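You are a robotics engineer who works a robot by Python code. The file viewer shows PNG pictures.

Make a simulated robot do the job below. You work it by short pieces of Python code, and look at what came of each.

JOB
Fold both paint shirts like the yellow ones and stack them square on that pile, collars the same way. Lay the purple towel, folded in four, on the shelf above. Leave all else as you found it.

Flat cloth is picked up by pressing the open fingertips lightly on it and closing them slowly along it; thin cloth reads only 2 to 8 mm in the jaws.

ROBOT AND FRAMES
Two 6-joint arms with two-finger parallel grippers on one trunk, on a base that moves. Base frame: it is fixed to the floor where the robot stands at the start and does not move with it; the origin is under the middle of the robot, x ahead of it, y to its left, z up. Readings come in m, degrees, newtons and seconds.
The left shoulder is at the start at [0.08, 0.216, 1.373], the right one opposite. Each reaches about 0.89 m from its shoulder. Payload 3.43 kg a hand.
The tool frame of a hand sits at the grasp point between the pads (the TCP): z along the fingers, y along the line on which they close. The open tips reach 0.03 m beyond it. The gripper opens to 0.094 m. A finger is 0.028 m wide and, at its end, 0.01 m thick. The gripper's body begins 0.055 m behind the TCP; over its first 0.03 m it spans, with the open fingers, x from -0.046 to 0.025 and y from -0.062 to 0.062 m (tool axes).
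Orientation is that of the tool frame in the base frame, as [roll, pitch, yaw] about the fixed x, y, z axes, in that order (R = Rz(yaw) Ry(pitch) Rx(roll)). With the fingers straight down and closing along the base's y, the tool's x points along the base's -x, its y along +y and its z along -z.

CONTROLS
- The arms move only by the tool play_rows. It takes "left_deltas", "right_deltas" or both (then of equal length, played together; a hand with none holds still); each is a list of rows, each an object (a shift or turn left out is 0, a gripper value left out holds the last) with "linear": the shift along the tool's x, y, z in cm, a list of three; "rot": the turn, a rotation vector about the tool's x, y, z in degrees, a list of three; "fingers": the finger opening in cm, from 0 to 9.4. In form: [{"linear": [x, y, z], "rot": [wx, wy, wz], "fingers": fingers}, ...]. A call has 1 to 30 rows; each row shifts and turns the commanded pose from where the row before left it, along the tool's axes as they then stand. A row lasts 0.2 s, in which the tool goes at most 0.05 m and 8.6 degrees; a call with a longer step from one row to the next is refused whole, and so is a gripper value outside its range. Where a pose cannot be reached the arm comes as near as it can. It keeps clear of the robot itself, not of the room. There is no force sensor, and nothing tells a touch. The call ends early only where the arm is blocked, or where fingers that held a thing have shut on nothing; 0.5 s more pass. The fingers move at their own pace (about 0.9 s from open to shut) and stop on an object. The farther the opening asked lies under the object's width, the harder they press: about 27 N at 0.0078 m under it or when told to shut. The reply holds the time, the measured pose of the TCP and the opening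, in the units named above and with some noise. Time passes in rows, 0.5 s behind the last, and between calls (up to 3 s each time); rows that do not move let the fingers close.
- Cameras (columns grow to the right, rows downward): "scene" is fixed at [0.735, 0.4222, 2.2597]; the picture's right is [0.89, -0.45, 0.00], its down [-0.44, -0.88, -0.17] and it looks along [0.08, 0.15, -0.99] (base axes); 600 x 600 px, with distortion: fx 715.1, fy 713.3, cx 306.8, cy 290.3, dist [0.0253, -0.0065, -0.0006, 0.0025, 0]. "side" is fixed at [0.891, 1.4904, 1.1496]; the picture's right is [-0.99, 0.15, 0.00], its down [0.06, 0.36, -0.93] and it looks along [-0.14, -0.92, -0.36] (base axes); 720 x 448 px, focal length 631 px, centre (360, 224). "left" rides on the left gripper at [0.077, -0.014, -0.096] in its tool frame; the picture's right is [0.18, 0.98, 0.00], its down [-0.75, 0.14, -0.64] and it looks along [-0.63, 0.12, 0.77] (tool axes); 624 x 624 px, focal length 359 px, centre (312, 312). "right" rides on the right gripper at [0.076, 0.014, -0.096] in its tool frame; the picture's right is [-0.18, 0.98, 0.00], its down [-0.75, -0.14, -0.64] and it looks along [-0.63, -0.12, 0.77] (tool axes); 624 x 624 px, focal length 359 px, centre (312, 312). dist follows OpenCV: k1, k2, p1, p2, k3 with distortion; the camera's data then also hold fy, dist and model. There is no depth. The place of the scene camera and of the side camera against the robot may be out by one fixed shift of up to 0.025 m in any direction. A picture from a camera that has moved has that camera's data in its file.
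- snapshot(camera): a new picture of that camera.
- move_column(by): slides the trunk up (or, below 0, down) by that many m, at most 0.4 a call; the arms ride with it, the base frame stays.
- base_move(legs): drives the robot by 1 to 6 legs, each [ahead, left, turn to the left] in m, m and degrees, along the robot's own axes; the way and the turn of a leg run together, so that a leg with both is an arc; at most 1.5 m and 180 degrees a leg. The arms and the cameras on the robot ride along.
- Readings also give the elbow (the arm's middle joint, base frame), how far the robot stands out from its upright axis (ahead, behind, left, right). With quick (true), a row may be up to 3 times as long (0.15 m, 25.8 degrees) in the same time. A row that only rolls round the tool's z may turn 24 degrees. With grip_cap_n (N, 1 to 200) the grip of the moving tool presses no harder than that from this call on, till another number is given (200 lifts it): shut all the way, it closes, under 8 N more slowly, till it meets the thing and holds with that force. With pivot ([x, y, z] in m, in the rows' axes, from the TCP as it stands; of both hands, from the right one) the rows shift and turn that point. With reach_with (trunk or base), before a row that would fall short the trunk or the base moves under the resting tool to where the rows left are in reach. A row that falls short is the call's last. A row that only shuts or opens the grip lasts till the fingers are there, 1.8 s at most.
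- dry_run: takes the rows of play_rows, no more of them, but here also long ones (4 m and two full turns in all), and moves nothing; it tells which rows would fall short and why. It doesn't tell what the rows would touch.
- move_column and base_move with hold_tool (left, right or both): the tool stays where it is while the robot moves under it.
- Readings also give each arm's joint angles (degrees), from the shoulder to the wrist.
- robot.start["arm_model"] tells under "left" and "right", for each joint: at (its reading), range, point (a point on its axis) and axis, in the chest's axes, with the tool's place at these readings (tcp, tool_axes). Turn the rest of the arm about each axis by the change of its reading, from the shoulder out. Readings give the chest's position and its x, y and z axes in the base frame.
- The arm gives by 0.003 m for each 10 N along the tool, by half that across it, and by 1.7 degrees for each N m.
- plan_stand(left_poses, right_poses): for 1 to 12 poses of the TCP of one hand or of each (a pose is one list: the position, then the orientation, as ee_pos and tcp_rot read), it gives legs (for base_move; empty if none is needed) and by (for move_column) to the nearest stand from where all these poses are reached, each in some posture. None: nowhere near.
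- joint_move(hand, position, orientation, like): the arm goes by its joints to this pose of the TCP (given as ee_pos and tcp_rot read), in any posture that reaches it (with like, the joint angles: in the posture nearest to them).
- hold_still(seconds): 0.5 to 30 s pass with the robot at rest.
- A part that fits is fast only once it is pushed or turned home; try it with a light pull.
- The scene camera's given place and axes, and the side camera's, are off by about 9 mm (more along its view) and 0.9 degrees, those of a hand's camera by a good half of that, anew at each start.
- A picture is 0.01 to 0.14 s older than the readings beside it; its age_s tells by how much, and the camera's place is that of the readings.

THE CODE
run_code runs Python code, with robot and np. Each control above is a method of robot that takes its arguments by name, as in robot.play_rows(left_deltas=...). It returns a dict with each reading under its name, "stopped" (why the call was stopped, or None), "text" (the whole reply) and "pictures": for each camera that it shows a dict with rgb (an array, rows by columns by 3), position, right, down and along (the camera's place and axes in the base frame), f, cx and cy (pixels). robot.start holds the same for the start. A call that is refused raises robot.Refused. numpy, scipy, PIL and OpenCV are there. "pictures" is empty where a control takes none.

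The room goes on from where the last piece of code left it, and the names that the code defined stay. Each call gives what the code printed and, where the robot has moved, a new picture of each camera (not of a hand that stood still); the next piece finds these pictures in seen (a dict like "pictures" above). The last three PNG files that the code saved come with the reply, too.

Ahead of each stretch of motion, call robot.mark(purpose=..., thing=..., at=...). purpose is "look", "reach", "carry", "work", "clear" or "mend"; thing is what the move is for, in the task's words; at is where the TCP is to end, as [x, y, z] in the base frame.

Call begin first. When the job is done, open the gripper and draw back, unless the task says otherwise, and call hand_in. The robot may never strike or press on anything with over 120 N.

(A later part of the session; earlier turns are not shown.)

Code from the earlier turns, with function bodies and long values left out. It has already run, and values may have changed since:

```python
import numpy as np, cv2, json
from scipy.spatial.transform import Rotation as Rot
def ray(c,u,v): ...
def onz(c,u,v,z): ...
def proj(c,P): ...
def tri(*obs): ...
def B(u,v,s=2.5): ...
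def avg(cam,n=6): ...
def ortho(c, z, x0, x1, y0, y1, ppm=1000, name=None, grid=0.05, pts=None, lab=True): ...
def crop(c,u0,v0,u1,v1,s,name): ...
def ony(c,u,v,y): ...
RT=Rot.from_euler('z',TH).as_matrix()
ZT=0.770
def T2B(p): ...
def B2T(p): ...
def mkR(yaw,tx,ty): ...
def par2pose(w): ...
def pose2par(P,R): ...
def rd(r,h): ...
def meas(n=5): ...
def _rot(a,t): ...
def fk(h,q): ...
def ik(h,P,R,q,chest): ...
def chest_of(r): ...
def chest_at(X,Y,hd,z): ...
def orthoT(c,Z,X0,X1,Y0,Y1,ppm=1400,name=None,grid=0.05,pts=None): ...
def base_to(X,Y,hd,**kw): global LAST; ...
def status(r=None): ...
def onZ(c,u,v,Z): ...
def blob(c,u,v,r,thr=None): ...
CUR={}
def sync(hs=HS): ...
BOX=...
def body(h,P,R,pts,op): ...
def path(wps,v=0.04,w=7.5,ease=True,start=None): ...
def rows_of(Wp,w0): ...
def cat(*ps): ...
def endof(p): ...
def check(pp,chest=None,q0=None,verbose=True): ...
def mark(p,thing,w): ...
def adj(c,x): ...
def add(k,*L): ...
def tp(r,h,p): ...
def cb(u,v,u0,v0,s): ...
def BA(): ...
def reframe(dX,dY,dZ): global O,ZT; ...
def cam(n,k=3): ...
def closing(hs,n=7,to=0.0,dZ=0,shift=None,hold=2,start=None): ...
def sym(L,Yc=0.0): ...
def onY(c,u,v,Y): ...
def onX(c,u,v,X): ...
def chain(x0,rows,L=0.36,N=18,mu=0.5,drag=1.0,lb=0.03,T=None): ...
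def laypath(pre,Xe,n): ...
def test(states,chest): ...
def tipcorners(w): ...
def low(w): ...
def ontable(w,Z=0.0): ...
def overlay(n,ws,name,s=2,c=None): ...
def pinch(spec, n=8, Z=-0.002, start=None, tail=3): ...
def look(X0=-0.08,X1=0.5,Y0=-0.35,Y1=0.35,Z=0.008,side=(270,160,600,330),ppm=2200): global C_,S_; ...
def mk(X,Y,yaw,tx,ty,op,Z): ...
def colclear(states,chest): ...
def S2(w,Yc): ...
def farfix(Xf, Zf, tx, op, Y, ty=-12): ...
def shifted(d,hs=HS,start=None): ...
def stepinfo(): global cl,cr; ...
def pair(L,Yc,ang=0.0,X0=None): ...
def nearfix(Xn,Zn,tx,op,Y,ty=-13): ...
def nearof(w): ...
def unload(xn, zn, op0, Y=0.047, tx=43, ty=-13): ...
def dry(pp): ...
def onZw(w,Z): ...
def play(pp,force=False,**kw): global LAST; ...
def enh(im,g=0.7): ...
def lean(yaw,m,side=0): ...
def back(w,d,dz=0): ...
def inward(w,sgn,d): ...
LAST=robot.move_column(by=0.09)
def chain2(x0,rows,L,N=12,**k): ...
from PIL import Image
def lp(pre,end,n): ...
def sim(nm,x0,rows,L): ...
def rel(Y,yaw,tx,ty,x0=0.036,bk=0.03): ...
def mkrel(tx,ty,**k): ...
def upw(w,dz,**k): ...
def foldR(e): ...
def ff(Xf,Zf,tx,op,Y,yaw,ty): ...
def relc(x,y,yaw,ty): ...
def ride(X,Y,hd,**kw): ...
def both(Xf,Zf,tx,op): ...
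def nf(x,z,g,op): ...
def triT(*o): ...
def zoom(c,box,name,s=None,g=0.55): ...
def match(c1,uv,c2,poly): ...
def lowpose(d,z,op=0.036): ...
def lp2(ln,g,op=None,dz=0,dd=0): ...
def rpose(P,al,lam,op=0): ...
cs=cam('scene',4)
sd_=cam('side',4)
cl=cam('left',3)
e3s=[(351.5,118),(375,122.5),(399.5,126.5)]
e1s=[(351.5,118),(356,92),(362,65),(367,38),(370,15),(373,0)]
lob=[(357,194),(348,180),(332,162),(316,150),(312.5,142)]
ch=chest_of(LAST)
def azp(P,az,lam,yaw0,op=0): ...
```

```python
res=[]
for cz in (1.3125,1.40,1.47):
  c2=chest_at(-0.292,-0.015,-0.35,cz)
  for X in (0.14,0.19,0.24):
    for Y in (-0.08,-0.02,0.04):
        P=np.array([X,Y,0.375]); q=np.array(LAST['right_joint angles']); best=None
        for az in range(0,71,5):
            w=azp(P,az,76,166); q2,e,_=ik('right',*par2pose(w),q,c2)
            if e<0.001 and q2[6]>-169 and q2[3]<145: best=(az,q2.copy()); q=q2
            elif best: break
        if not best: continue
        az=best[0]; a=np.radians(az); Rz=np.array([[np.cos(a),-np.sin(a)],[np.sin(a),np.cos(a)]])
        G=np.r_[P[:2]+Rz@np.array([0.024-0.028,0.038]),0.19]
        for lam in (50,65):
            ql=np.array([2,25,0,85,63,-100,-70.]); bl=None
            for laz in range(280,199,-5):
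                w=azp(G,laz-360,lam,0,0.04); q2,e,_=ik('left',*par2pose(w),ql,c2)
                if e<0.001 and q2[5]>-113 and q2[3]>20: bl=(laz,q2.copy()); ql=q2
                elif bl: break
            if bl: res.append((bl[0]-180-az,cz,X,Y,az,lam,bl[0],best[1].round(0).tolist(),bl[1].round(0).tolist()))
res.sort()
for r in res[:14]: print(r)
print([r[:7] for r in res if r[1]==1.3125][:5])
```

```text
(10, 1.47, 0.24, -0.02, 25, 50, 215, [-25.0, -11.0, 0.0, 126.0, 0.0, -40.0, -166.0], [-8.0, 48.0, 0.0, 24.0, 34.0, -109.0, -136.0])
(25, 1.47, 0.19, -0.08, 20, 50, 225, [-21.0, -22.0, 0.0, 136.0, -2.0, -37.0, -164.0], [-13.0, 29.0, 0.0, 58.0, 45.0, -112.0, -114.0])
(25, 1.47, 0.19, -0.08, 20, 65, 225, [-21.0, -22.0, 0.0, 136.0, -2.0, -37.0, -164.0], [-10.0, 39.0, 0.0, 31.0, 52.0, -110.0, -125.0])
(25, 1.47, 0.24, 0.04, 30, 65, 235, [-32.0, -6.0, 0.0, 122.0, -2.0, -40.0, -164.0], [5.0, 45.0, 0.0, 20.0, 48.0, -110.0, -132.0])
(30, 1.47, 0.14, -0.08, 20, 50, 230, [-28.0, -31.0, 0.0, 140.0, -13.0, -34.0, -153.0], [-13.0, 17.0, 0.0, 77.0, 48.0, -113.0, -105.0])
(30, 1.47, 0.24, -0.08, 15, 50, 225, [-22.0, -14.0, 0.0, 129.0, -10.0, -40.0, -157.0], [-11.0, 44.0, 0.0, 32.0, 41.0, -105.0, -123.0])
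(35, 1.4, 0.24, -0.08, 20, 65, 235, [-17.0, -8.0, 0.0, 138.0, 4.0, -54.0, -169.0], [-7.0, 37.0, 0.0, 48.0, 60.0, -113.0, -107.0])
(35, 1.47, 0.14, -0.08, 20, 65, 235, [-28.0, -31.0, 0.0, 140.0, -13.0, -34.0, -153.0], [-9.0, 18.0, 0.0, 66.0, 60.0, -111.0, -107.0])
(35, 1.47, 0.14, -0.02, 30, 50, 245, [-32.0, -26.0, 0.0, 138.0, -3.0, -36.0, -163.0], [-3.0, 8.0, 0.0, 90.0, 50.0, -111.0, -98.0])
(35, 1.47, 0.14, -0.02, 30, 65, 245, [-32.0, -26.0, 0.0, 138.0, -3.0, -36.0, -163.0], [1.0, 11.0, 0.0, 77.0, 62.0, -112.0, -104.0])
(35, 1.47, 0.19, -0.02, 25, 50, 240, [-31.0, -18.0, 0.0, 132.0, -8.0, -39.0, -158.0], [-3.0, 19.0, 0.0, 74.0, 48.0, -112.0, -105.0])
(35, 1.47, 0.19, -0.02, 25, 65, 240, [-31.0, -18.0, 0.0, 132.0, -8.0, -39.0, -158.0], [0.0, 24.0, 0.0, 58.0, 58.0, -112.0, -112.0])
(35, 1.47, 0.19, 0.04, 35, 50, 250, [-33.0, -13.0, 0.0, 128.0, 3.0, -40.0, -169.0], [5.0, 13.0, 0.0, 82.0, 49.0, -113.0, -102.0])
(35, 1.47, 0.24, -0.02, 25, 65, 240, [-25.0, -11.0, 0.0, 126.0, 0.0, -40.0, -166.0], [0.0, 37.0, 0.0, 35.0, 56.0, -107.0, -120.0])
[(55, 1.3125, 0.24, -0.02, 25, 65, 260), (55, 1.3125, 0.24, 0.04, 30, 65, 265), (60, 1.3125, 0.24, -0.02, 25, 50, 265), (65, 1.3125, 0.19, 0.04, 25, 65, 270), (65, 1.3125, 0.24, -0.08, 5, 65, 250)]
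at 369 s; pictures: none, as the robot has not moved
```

```python
import inspect
status()
print(CUR)
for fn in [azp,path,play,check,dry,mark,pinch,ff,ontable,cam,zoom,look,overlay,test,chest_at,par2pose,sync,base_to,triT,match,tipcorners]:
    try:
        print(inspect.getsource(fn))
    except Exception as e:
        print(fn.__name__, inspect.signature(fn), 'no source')
```

```text
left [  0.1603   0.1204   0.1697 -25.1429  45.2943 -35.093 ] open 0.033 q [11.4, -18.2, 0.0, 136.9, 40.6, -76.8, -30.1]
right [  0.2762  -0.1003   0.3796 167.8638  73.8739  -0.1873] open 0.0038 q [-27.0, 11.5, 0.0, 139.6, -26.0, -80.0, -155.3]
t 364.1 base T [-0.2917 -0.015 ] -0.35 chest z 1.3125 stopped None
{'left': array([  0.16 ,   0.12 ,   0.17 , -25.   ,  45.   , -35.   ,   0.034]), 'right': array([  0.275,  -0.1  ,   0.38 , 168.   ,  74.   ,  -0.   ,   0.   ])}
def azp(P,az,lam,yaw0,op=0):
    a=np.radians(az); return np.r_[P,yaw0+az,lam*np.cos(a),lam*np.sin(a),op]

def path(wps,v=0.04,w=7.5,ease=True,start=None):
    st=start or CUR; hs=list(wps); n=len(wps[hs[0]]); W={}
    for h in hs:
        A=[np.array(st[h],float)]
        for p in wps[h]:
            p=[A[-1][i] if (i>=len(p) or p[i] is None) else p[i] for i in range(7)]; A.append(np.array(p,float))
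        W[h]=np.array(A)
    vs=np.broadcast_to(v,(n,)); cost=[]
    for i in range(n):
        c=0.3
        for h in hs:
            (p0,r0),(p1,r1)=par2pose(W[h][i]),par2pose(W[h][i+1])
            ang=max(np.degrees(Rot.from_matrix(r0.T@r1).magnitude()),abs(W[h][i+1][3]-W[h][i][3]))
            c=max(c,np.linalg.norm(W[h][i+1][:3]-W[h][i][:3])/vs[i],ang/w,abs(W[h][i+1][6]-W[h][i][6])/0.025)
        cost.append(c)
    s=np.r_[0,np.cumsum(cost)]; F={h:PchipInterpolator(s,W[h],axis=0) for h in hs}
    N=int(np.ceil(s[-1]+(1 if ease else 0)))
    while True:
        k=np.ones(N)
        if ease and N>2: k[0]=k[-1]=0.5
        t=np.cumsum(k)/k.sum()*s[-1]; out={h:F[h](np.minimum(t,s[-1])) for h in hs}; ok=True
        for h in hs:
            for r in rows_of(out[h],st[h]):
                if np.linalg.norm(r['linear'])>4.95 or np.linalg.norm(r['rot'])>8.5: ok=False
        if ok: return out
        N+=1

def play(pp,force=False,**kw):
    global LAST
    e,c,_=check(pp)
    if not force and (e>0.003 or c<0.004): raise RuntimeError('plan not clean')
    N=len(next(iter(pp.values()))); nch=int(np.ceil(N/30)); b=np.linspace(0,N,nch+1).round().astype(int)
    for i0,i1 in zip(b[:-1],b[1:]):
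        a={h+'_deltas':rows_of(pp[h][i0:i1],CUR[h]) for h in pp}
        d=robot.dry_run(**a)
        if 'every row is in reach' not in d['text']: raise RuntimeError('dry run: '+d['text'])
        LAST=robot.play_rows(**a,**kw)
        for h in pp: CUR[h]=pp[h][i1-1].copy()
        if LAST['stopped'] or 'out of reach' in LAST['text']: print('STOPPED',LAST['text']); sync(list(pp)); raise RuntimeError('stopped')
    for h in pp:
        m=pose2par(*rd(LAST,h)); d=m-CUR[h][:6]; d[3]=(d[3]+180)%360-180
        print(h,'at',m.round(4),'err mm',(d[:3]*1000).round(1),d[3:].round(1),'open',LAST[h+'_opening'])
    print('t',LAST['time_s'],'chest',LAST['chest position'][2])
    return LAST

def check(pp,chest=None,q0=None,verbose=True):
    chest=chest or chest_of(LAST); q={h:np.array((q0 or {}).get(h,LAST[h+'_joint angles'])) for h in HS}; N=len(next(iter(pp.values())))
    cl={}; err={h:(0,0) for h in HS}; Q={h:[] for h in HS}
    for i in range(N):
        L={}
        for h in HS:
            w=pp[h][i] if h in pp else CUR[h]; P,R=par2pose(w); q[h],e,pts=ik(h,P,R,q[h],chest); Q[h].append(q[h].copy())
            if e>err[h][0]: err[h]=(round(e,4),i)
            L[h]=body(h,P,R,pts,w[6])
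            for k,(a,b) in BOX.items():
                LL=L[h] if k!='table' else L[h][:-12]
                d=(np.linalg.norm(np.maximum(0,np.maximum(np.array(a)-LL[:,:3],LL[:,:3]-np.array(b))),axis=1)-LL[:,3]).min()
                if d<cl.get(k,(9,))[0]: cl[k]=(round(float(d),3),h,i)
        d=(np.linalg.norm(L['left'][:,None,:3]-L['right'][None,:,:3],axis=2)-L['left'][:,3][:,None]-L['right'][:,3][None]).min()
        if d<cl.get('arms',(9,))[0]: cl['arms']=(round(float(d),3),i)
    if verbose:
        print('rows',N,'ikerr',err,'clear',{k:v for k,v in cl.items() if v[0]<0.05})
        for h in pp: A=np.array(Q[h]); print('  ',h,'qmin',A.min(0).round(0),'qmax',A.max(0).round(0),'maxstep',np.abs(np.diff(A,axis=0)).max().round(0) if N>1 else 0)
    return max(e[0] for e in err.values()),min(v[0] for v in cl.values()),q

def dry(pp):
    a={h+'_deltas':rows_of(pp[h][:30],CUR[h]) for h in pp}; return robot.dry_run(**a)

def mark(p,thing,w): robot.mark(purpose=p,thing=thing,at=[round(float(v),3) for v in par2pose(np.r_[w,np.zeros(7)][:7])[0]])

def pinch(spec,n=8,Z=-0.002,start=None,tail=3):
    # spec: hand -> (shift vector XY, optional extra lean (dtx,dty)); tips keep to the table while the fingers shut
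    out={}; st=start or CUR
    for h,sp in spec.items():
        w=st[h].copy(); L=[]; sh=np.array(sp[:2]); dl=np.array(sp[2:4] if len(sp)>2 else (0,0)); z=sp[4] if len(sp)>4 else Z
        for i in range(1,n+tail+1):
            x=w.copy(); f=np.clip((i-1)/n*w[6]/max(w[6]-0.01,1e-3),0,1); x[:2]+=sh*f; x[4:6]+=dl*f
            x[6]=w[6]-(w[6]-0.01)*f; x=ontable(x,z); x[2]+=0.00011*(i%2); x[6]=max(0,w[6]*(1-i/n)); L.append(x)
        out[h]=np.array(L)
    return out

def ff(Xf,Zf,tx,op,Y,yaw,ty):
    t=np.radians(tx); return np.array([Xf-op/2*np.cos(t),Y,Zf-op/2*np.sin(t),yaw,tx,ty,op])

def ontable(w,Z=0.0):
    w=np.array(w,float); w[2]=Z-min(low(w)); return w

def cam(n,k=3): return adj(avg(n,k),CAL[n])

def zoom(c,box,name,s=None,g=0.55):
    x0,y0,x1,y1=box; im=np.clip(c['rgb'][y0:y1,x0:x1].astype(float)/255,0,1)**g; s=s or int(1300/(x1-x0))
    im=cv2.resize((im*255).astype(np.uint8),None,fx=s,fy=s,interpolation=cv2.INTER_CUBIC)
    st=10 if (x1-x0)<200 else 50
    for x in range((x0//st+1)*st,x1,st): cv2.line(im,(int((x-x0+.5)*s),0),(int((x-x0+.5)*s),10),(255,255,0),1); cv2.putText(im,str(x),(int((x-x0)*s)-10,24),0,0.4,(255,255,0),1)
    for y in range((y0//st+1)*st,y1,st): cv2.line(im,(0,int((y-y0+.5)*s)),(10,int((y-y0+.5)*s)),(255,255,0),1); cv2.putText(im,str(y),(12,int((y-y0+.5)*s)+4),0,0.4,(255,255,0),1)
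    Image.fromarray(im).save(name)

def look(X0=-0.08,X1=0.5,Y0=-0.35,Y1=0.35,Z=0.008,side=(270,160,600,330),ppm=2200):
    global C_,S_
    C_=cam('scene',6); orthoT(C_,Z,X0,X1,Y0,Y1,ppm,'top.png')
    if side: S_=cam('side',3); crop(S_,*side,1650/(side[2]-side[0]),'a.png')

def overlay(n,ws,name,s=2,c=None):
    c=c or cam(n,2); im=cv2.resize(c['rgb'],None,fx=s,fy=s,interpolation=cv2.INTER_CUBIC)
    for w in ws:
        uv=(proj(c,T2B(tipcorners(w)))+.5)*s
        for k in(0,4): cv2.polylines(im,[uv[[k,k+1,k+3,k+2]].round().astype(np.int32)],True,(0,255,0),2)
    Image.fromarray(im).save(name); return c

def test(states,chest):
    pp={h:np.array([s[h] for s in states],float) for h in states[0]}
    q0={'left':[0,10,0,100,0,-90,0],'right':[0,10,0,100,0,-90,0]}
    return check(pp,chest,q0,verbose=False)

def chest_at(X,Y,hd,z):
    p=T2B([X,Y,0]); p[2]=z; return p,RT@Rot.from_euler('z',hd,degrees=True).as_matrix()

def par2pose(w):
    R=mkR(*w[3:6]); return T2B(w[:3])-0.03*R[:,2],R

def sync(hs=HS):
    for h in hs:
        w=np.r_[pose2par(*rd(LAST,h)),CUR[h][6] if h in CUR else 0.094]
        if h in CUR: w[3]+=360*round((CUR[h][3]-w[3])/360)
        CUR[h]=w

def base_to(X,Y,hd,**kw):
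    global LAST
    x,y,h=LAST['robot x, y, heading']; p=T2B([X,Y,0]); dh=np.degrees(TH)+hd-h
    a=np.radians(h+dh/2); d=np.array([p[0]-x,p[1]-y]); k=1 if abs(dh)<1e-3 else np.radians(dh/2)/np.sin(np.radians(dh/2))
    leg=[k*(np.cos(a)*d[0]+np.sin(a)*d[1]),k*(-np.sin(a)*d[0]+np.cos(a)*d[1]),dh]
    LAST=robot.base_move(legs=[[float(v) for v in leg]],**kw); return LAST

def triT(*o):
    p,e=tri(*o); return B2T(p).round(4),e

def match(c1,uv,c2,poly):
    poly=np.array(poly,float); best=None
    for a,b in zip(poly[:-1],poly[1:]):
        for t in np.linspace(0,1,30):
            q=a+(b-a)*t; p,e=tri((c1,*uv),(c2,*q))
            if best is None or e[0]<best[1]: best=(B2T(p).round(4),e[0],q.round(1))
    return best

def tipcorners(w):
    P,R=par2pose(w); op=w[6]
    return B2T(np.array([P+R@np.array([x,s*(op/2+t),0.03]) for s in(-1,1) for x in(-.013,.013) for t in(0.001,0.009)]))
at 369 s; pictures: none, as the robot has not moved
```

```python
print(BOX)
cs=cam('scene',6); sd=cam('side',4); cl=cam('left',3); cr=cam('right',3)
Image.fromarray(np.hstack([cl['rgb'],cr['rgb']]).astype(np.uint8)).save('h.png')
zoom(sd,(300,40,620,330),'a.png',s=4)
Image.fromarray(cv2.resize(cs['rgb'].astype(np.uint8),None,fx=2,fy=2,interpolation=cv2.INTER_CUBIC)).save('s.png')
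```

```text
{'shelf': ((0.403, -0.187, 0.335), (0.62, 0.252, 0.357)), 'wall': ((0.605, -2, -1), (1, 2, 2)), 'table': ((0, -0.455, -0.03), (0.61, 1.5, 0.0)), 'brL': ((0.43, 0.2, 0.327), (0.62, 0.225, 0.34199999999999997)), 'brR': ((0.43, -0.165, 0.327), (0.62, -0.14, 0.34199999999999997)), 'brL2': ((0.59, 0.2, 0.23199999999999998), (0.62, 0.225, 0.34199999999999997)), 'brR2': ((0.59, -0.165, 0.23199999999999998), (0.62, -0.14, 0.34199999999999997)), 'grey': ((-0.9, 0.49, -0.03), (0, 1.3, 0.0)), 'greythings': ((-0.7, 0.53, 0), (-0.025, 1.3, 0.085)), 'pile': ((0.035, 0.485, 0), (0.265, 0.68, 0.11))}
at 369 s; pictures: h.png, a.png, s.png
```

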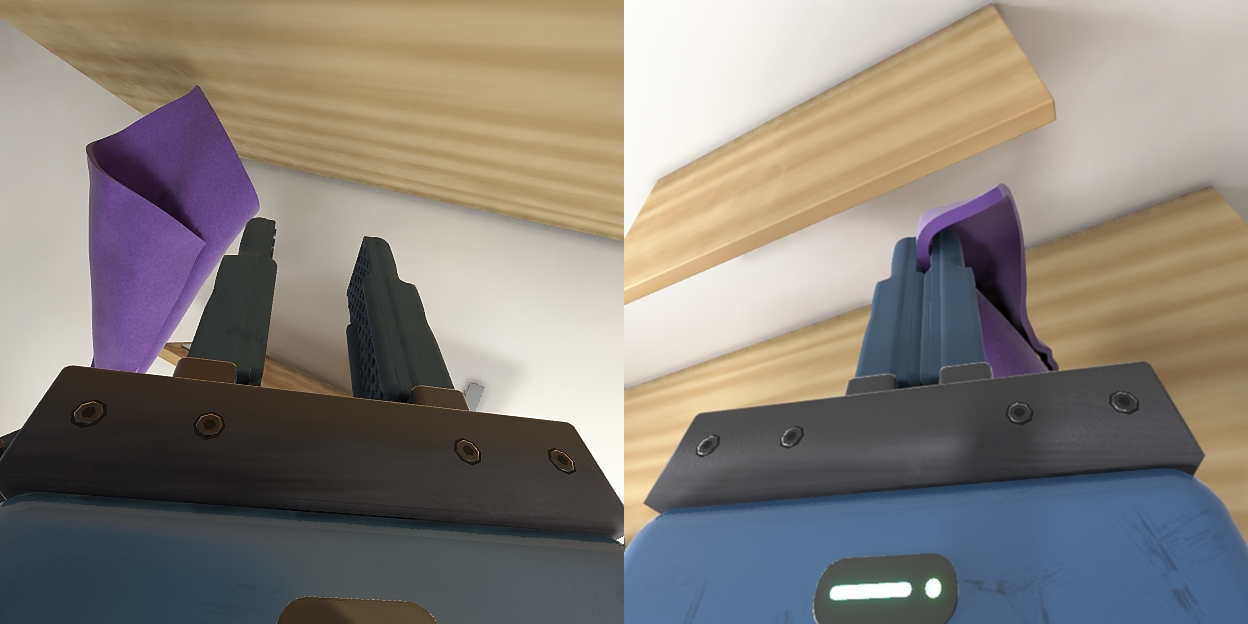

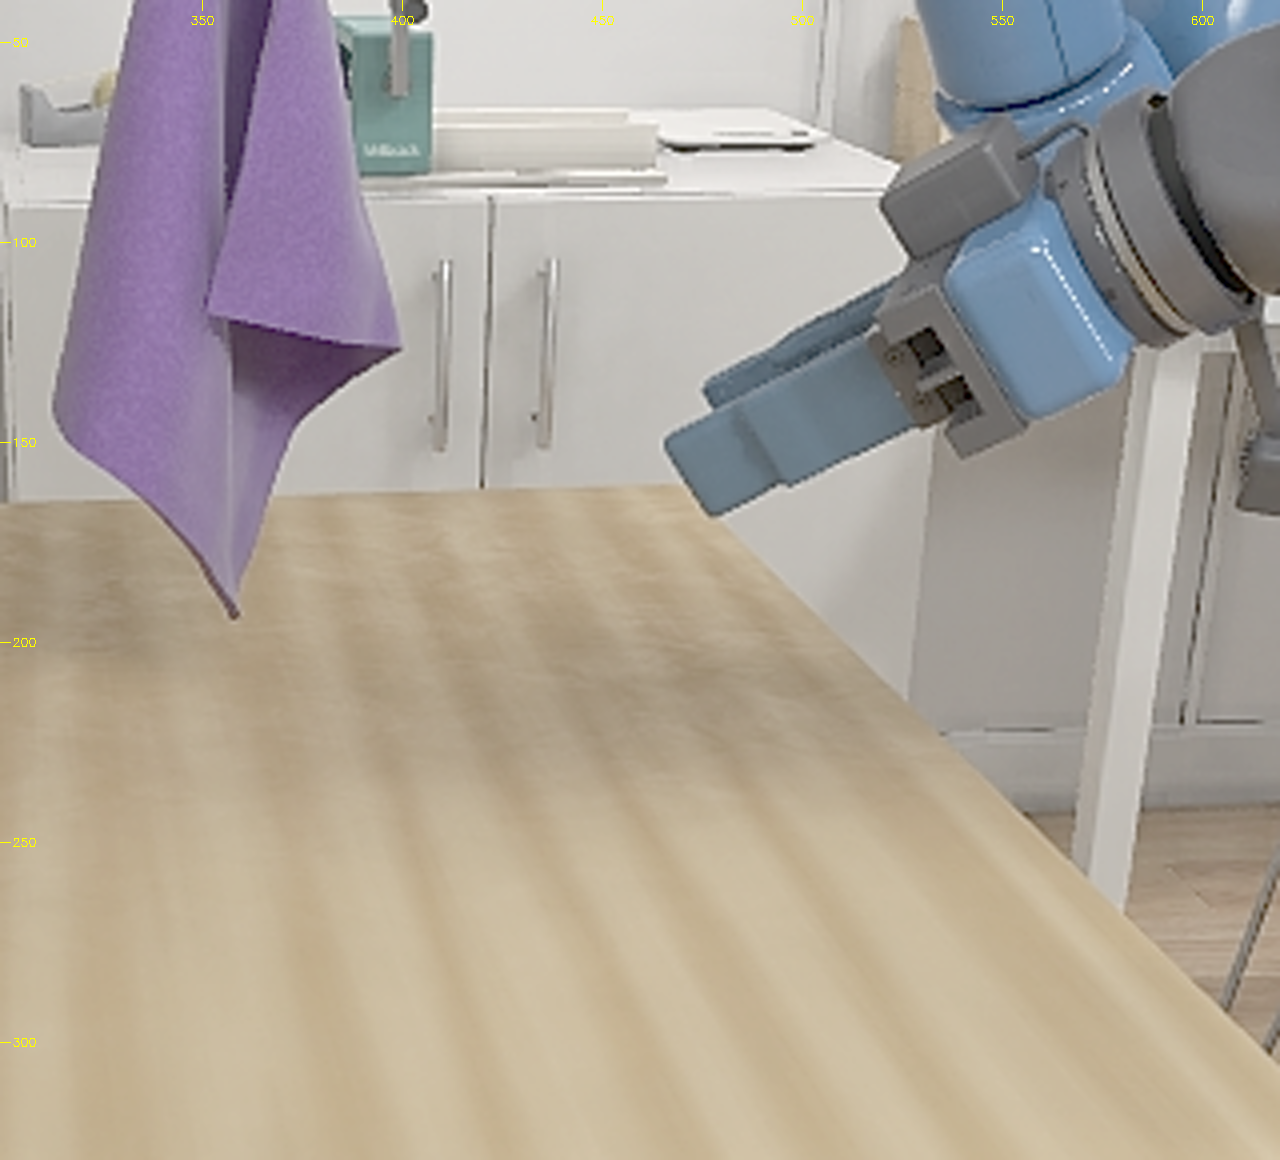

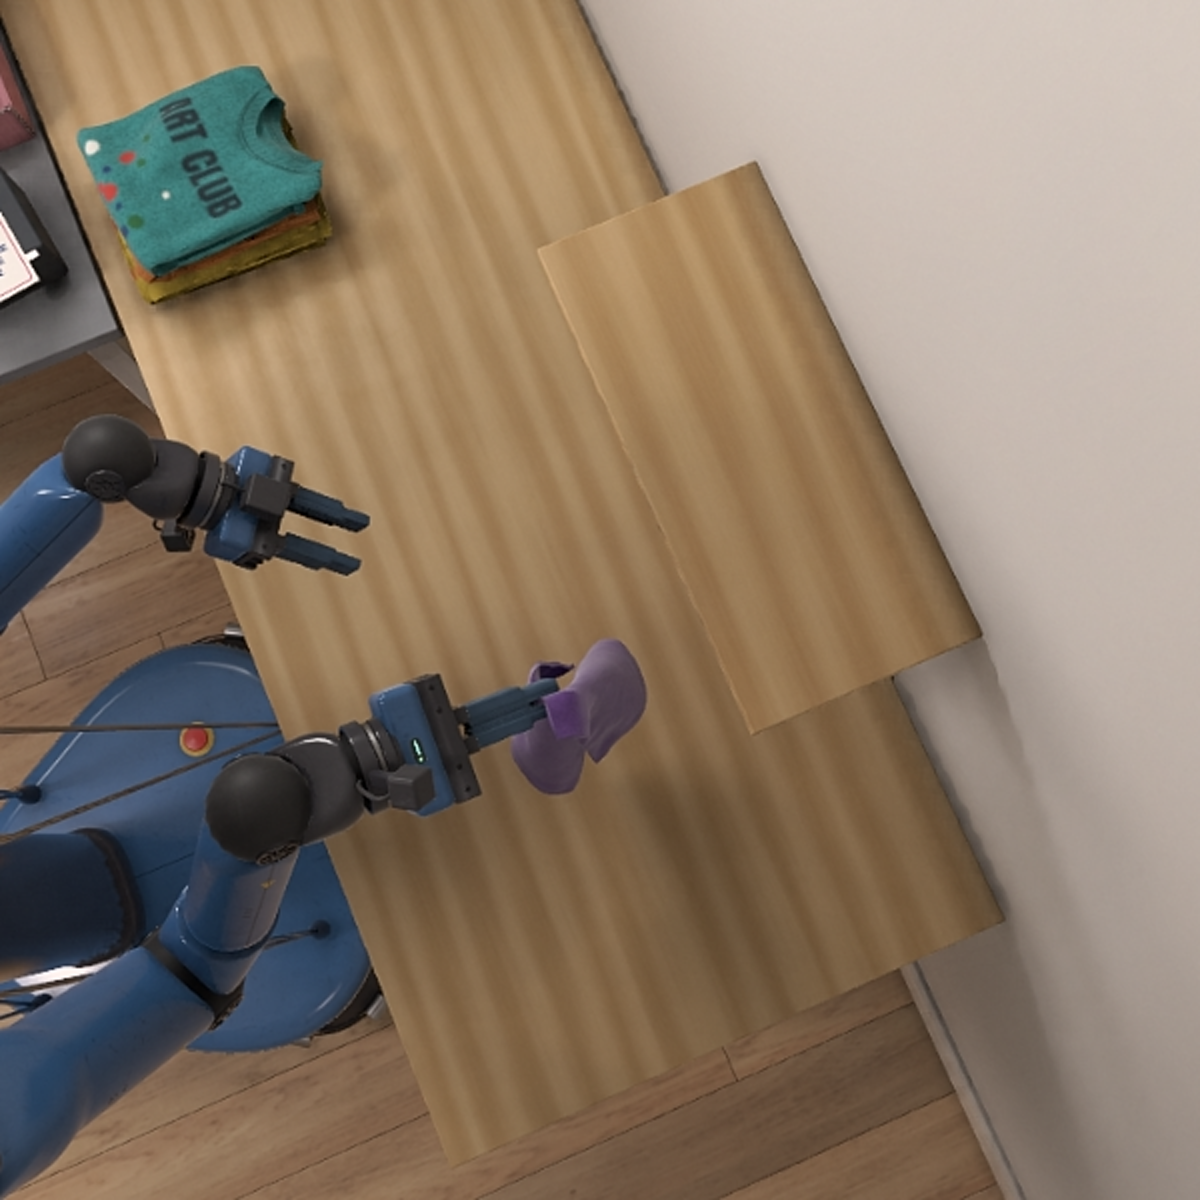

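```python
print('ZT', ZT)
dT=np.array([-np.sin(np.radians(41)),0,np.cos(np.radians(41))])
def twist(w):
    R=RT.T@mkR(*w[3:6]); d=R@dT; ax=np.cross(d,[0,0,-1]); s=np.linalg.norm(ax); S=Rot.from_rotvec(ax/s*np.arctan2(s,-d[2])).as_matrix()
    n=S@R[:,1]; return np.degrees(np.arctan2(n[1],n[0])), np.degrees(np.arccos(-d[2]))
tw0=twist(CUR['right']); print(tw0, (RT.T@mkR(*CUR['right'][3:6])).round(2))
qr0=np.array(LAST['right_joint angles']); ql0=np.array(LAST['left_joint angles'])
for cz in (1.3125,1.40,1.47):
    ch=chest_at(-0.292,-0.015,-0.35,cz)
    for X,Y in((0.24,-0.02),(0.24,-0.08),(0.30,-0.08),(0.30,0.0)):
        best=[]
        for az in range(0,121,15):
            for lam in (50,62,74):
                for y0 in (130,145,160,170):
                    w=azp([X,Y,0.365],az,lam,y0); P,R=par2pose(w)
                    q,e,pts=ik('right',P,R,qr0+np.array([0,0,0,0,-az*0.8,0,0]),ch)
                    if e<0.001 and q[6]>-168 and q[5]>-112 and q[0]>-58 and q[3]<144:
                        t=twist(w); best.append((round((t[0]-tw0[0]+180)%360-180),az,lam,y0,round(t[1]),q.round().tolist()))
        best.sort(reverse=True); print(cz,X,Y); 
        for b in best[:4]: print('   ',b)
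```

```text
ZT 0.78
(np.float64(-96.741413618192), np.float64(34.42271266936993)) [[ 0.27 -0.06  0.96]
 [-0.21 -0.98 -0.  ]
 [ 0.94 -0.2  -0.28]]
1.3125 0.24 -0.02
    (49, 75, 62, 130, 43, [-2.0, 27.0, 0.0, 120.0, 61.0, -105.0, -162.0])
    (44, 60, 62, 145, 34, [-5.0, 22.0, 0.0, 130.0, 47.0, -100.0, -168.0])
    (37, 60, 74, 130, 52, [-3.0, 15.0, 0.0, 130.0, 54.0, -86.0, -159.0])
    (34, 60, 62, 130, 43, [-5.0, 22.0, 0.0, 130.0, 47.0, -100.0, -153.0])
1.3125 0.24 -0.08
    (49, 75, 62, 130, 43, [7.0, 27.0, 0.0, 120.0, 68.0, -109.0, -165.0])
    (37, 60, 74, 130, 52, [7.0, 15.0, 0.0, 130.0, 63.0, -91.0, -162.0])
    (34, 60, 62, 130, 43, [4.0, 22.0, 0.0, 130.0, 55.0, -104.0, -156.0])
    (32, 45, 74, 145, 44, [1.0, 9.0, 0.0, 139.0, 45.0, -83.0, -168.0])
1.3125 0.3 -0.08
    (37, 60, 74, 130, 52, [6.0, 22.0, 0.0, 118.0, 62.0, -88.0, -166.0])
    (34, 60, 62, 130, 43, [4.0, 28.0, 0.0, 118.0, 54.0, -100.0, -160.0])
    (29, 45, 62, 145, 34, [-1.0, 24.0, 0.0, 127.0, 38.0, -96.0, -165.0])
    (27, 45, 50, 145, 26, [-4.0, 31.0, 0.0, 124.0, 33.0, -110.0, -162.0])
1.3125 0.3 0.0
    (49, 75, 62, 130, 43, [-4.0, 34.0, 0.0, 107.0, 58.0, -101.0, -167.0])
    (45, 75, 50, 130, 36, [-7.0, 39.0, 0.0, 106.0, 50.0, -111.0, -165.0])
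    (37, 60, 74, 130, 52, [-5.0, 22.0, 0.0, 118.0, 53.0, -82.0, -162.0])
    (34, 60, 62, 130, 43, [-8.0, 29.0, 0.0, 118.0, 45.0, -95.0, -156.0])
1.4 0.24 -0.02
    (34, 60, 62, 130, 43, [-5.0, 11.0, 0.0, 125.0, 46.0, -89.0, -164.0])
    (30, 60, 50, 130, 36, [-9.0, 18.0, 0.0, 125.0, 38.0, -103.0, -159.0])
    (29, 45, 62, 145, 34, [-12.0, 6.0, 0.0, 132.0, 29.0, -82.0, -167.0])
    (27, 45, 50, 145, 26, [-15.0, 14.0, 0.0, 131.0, 23.0, -98.0, -162.0])
1.4 0.24 -0.08
    (30, 60, 50, 130, 36, [0.0, 17.0, 0.0, 126.0, 44.0, -107.0, -163.0])
    (27, 45, 50, 145, 26, [-5.0, 13.0, 0.0, 133.0, 31.0, -102.0, -167.0])
    (22, 45, 74, 130, 52, [1.0, -2.0, 0.0, 131.0, 48.0, -70.0, -167.0])
    (19, 45, 62, 130, 43, [-1.0, 5.0, 0.0, 133.0, 38.0, -86.0, -158.0])
1.4 0.3 -0.08
    (30, 60, 50, 130, 36, [0.0, 24.0, 0.0, 114.0, 43.0, -103.0, -167.0])
    (22, 45, 74, 130, 52, [1.0, 7.0, 0.0, 121.0, 48.0, -69.0, -168.0])
    (19, 45, 62, 130, 43, [-1.0, 13.0, 0.0, 122.0, 38.0, -84.0, -160.0])
    (17, 30, 74, 145, 44, [-7.0, 2.0, 0.0, 127.0, 26.0, -59.0, -166.0])
1.4 0.3 0.0
    (34, 60, 62, 130, 43, [-8.0, 19.0, 0.0, 113.0, 45.0, -85.0, -166.0])
    (30, 60, 50, 130, 36, [-10.0, 25.0, 0.0, 112.0, 36.0, -98.0, -162.0])
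    (29, 45, 62, 145, 34, [-13.0, 14.0, 0.0, 121.0, 29.0, -78.0, -168.0])
    (27, 45, 50, 145, 26, [-15.0, 22.0, 0.0, 118.0, 23.0, -94.0, -164.0])
1.47 0.24 -0.02
    (30, 60, 50, 130, 36, [-9.0, 10.0, 0.0, 120.0, 37.0, -93.0, -167.0])
    (27, 45, 50, 145, 26, [-15.0, 6.0, 0.0, 126.0, 23.0, -86.0, -167.0])
    (24, 30, 62, 160, 26, [-22.0, -4.0, 0.0, 129.0, 9.0, -63.0, -168.0])
    (23, 30, 50, 160, 17, [-22.0, 4.0, 0.0, 128.0, 6.0, -82.0, -166.0])
1.47 0.24 -0.08
    (19, 45, 62, 130, 43, [-1.0, -2.0, 0.0, 126.0, 40.0, -75.0, -167.0])
    (16, 15, 74, 170, 34, [-22.0, -14.0, 0.0, 129.0, -9.0, -41.0, -161.0])
    (15, 45, 50, 130, 36, [-5.0, 5.0, 0.0, 127.0, 30.0, -90.0, -159.0])
    (15, 15, 62, 170, 22, [-21.0, -8.0, 0.0, 132.0, -6.0, -63.0, -164.0])
1.47 0.3 -0.08
    (19, 45, 62, 130, 43, [-1.0, 7.0, 0.0, 116.0, 40.0, -74.0, -168.0])
    (16, 15, 74, 170, 34, [-18.0, -5.0, 0.0, 120.0, -3.0, -42.0, -167.0])
    (15, 45, 50, 130, 36, [-4.0, 13.0, 0.0, 116.0, 31.0, -88.0, -161.0])
    (15, 15, 62, 170, 22, [-18.0, 1.0, 0.0, 123.0, -2.0, -62.0, -168.0])
1.47 0.3 0.0
    (23, 30, 50, 160, 17, [-22.0, 13.0, 0.0, 117.0, 7.0, -80.0, -167.0])
    (19, 45, 62, 130, 43, [-13.0, 8.0, 0.0, 114.0, 30.0, -68.0, -159.0])
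    (17, 30, 74, 145, 44, [-21.0, -0.0, 0.0, 115.0, 14.0, -42.0, -158.0])
    (16, 15, 74, 170, 34, [-31.0, 0.0, 0.0, 115.0, -21.0, -44.0, -150.0])
at 369 s; pictures: none, as the robot has not moved
```

```python
ch=chest_of(LAST)
for X,Y,Z in((0.24,-0.02,0.365),(0.20,-0.02,0.365),(0.20,0.04,0.365),(0.24,0.06,0.365),(0.24,0.0,0.38)):
    best=[]
    for az in range(60,111,5):
        for lam in (54,60,66,72):
            for y0 in (115,122,130,138,146):
                w=azp([X,Y,Z],az,lam,y0); P,R=par2pose(w)
                q,e,pts=ik('right',P,R,[-2,27,0,120,61,-105,-162],ch)
                if e<0.001 and q[6]>-168 and q[5]>-112 and q[0]>-58 and q[3]<144:
                    t=twist(w); best.append((round((t[0]-tw0[0]+180)%360-180),az,lam,y0,round(t[1]),q.round().tolist()))
    best.sort(reverse=True); print(X,Y,Z)
    for b in best[:3]: print('   ',b)
    for b in [b for b in best if b[4]<=42][:2]: print('  *',b)
for P_ in ([0.22,0.0,0.17],[0.22,0.06,0.17]):
  for az in (240,255,270):
    for lam in (60,75,85):
        w=azp(P_,az-360,lam,0,0.04); P,R=par2pose(w); q,e,pts=ik('left',P,R,[30,10,0,110,90,-90,-30],ch); print(P_,az,lam,round(e,3),q.round())
```

```text
0.24 -0.02 0.365
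    (67, 100, 72, 115, 60, [1.0, 34.0, 0.0, 99.0, 83.0, -110.0, -166.0])
    (64, 95, 66, 122, 51, [-0.0, 33.0, 0.0, 104.0, 77.0, -111.0, -168.0])
    (62, 95, 72, 115, 60, [1.0, 31.0, 0.0, 103.0, 81.0, -107.0, -163.0])
  * (58, 85, 60, 130, 42, [-2.0, 32.0, 0.0, 113.0, 67.0, -111.0, -168.0])
  * (53, 80, 60, 130, 42, [-2.0, 30.0, 0.0, 117.0, 64.0, -109.0, -165.0])
0.2 -0.02 0.365
    (67, 100, 72, 115, 60, [1.0, 29.0, 0.0, 108.0, 85.0, -110.0, -161.0])
    (67, 95, 72, 122, 56, [1.0, 26.0, 0.0, 112.0, 82.0, -108.0, -166.0])
    (64, 95, 66, 122, 51, [-0.0, 29.0, 0.0, 113.0, 79.0, -112.0, -163.0])
  * (54, 75, 60, 138, 37, [-3.0, 24.0, 0.0, 129.0, 61.0, -109.0, -166.0])
  * (53, 80, 60, 130, 42, [-2.0, 26.0, 0.0, 125.0, 65.0, -111.0, -160.0])
0.2 0.04 0.365
    (77, 110, 72, 115, 60, [-8.0, 34.0, 0.0, 98.0, 85.0, -111.0, -166.0])
    (72, 105, 72, 115, 60, [-7.0, 31.0, 0.0, 103.0, 82.0, -108.0, -163.0])
    (72, 100, 72, 122, 56, [-7.0, 29.0, 0.0, 107.0, 80.0, -105.0, -168.0])
  * (63, 90, 60, 130, 42, [-10.0, 30.0, 0.0, 117.0, 65.0, -110.0, -165.0])
  * (59, 80, 60, 138, 37, [-11.0, 27.0, 0.0, 124.0, 58.0, -106.0, -167.0])
0.24 0.06 0.365
    (69, 105, 66, 115, 56, [-10.0, 39.0, 0.0, 94.0, 75.0, -110.0, -166.0])
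    (67, 100, 72, 115, 60, [-9.0, 34.0, 0.0, 97.0, 77.0, -103.0, -165.0])
    (64, 100, 66, 115, 56, [-10.0, 36.0, 0.0, 98.0, 73.0, -107.0, -163.0])
  * (62, 90, 54, 130, 38, [-13.0, 37.0, 0.0, 107.0, 58.0, -112.0, -168.0])
  * (58, 85, 60, 130, 42, [-12.0, 33.0, 0.0, 111.0, 59.0, -105.0, -166.0])
0.24 0.0 0.38
    (72, 105, 72, 115, 60, [-2.0, 38.0, 0.0, 94.0, 85.0, -112.0, -166.0])
    (67, 100, 72, 115, 60, [-2.0, 35.0, 0.0, 99.0, 83.0, -109.0, -163.0])
    (67, 95, 72, 122, 56, [-1.0, 33.0, 0.0, 104.0, 80.0, -106.0, -167.0])
  * (58, 85, 60, 130, 42, [-4.0, 34.0, 0.0, 113.0, 66.0, -110.0, -165.0])
  * (54, 75, 60, 138, 37, [-5.0, 30.0, 0.0, 121.0, 58.0, -107.0, -167.0])
[0.22, 0.0, 0.17] 240 60 0.031 [  -2.   31.    0.   75.   64. -115.  -90.]
[0.22, 0.0, 0.17] 240 75 0.024 [   0.   32.    0.   62.   75. -115.  -94.]
[0.22, 0.0, 0.17] 240 85 0.023 [   1.   34.    0.   51.   81. -115.  -98.]
[0.22, 0.0, 0.17] 255 60 0.0 [  -0.   22.    0.   88.   65. -112.  -79.]
[0.22, 0.0, 0.17] 255 75 0.0 [   3.   22.    0.   78.   78. -109.  -84.]
[0.22, 0.0, 0.17] 255 85 0.0 [   3.   22.    0.   70.   86. -108.  -89.]
[0.22, 0.0, 0.17] 270 60 0.0 [   1.   14.    0.  100.   62. -102.  -69.]
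[0.22, 0.0, 0.17] 270 75 0.0 [  4.  13.   0.  92.  76. -97. -77.]
[0.22, 0.0, 0.17] 270 85 0.0 [  5.  12.   0.  85.  86. -95. -83.]
[0.22, 0.06, 0.17] 240 60 0.061 [   5.   31.    0.   74.   64. -115.  -93.]
[0.22, 0.06, 0.17] 240 75 0.055 [   7.   33.    0.   60.   74. -115.  -97.]
[0.22, 0.06, 0.17] 240 85 0.055 [   7.   36.    0.   49.   80. -115. -101.]
[0.22, 0.06, 0.17] 255 60 0.016 [   7.   23.    0.   87.   66. -115.  -82.]
[0.22, 0.06, 0.17] 255 75 0.004 [  10.   23.    0.   77.   78. -115.  -86.]
[0.22, 0.06, 0.17] 255 85 0.0 [  10.   24.    0.   68.   85. -115.  -90.]
[0.22, 0.06, 0.17] 270 60 0.0 [   9.   15.    0.   99.   65. -109.  -73.]
[0.22, 0.06, 0.17] 270 75 0.0 [  12.   14.    0.   90.   78. -104.  -79.]
[0.22, 0.06, 0.17] 270 85 0.0 [  13.   14.    0.   83.   86. -103.  -84.]
at 369 s; pictures: none, as the robot has not moved
```

```python
r1=azp([0.25,-0.072,0.372],38,70,148); r2=azp([0.22,-0.04,0.368],78,64,131)
l1=azp([0.20,0.125,0.18],-62,66,3,0.038); l2=azp([0.225,0.115,0.185],-88,78,0,0.04)
pp=path({'right':[r1,r2],'left':[l1,l2]},w=6)
check(pp); print(dry(pp)['text'][:300]); print([np.round(twist(w),0) for w in pp['right'][::3]])
```

```text
rows 14 ikerr {'left': (np.float64(0.0), 13), 'right': (np.float64(0.0), 13)} clear {}
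   right qmin [ -25.   10.    0.  122.  -21. -107. -164.] qmax [   2.   26.    0.  143.   68.  -80. -156.] maxstep 10.0
   left qmin [  13.  -17.    0.   88.   43. -109.  -79.] qmax [ 21.  16.   0. 136.  82. -79. -33.] maxstep 6.0
every row is in reach
[array([-95.,  34.]), array([-82.,  36.]), array([-71.,  39.]), array([-59.,  40.]), array([-46.,  43.])]
at 369 s; pictures: scene, side
```

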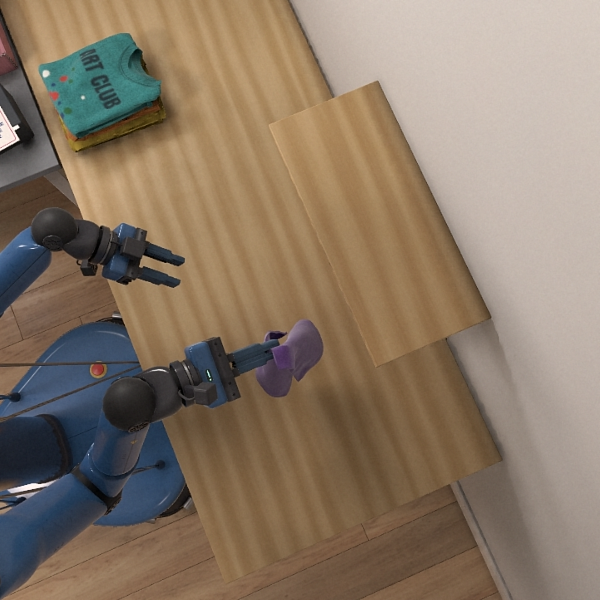

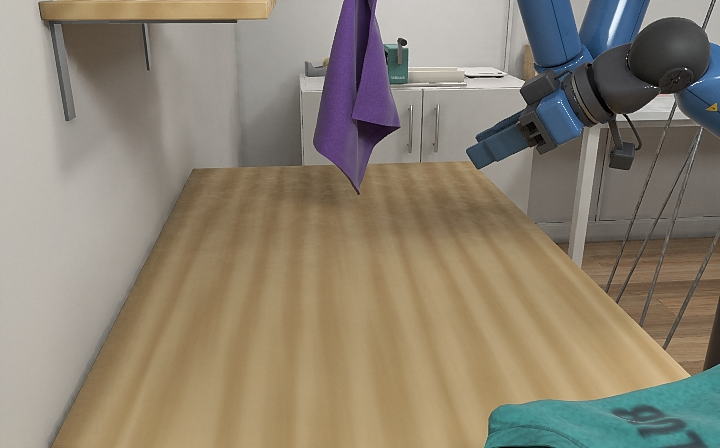

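```python
mark('reach','purple towel, second corner',l2)
play(pp)
cs=cam('scene',6); sd=cam('side',4); cl=cam('left',3); cr=cam('right',3)
zoom(cl,(100,0,520,420),'h.png',s=3,g=0.7)
zoom(sd,(300,0,560,240),'a.png',s=5)
zoom(cs,(170,260,320,410),'s.png',s=8)
```

```text
rows 14 ikerr {'left': (np.float64(0.0), 13), 'right': (np.float64(0.0), 13)} clear {}
   right qmin [ -25.   10.    0.  122.  -21. -107. -164.] qmax [   2.   26.    0.  143.   68.  -80. -156.] maxstep 10.0
   left qmin [  13.  -17.    0.   88.   43. -109.  -79.] qmax [ 21.  16.   0. 136.  82. -79. -33.] maxstep 6.0
right at [   0.2205   -0.041     0.3681 -150.9241   13.4307   62.6147] err mm [ 0.5 -1.   0.1] [0.1 0.1 0. ] open 0.0038
left at [  0.2247   0.1156   0.1858 -88.2524   2.9876 -77.8509] err mm [-0.3  0.6  0.8] [-0.3  0.3  0.1] open 0.0389
t 372.0 chest 1.3125
at 373 s; pictures: scene, right, left, side, h.png, a.png, s.png
```

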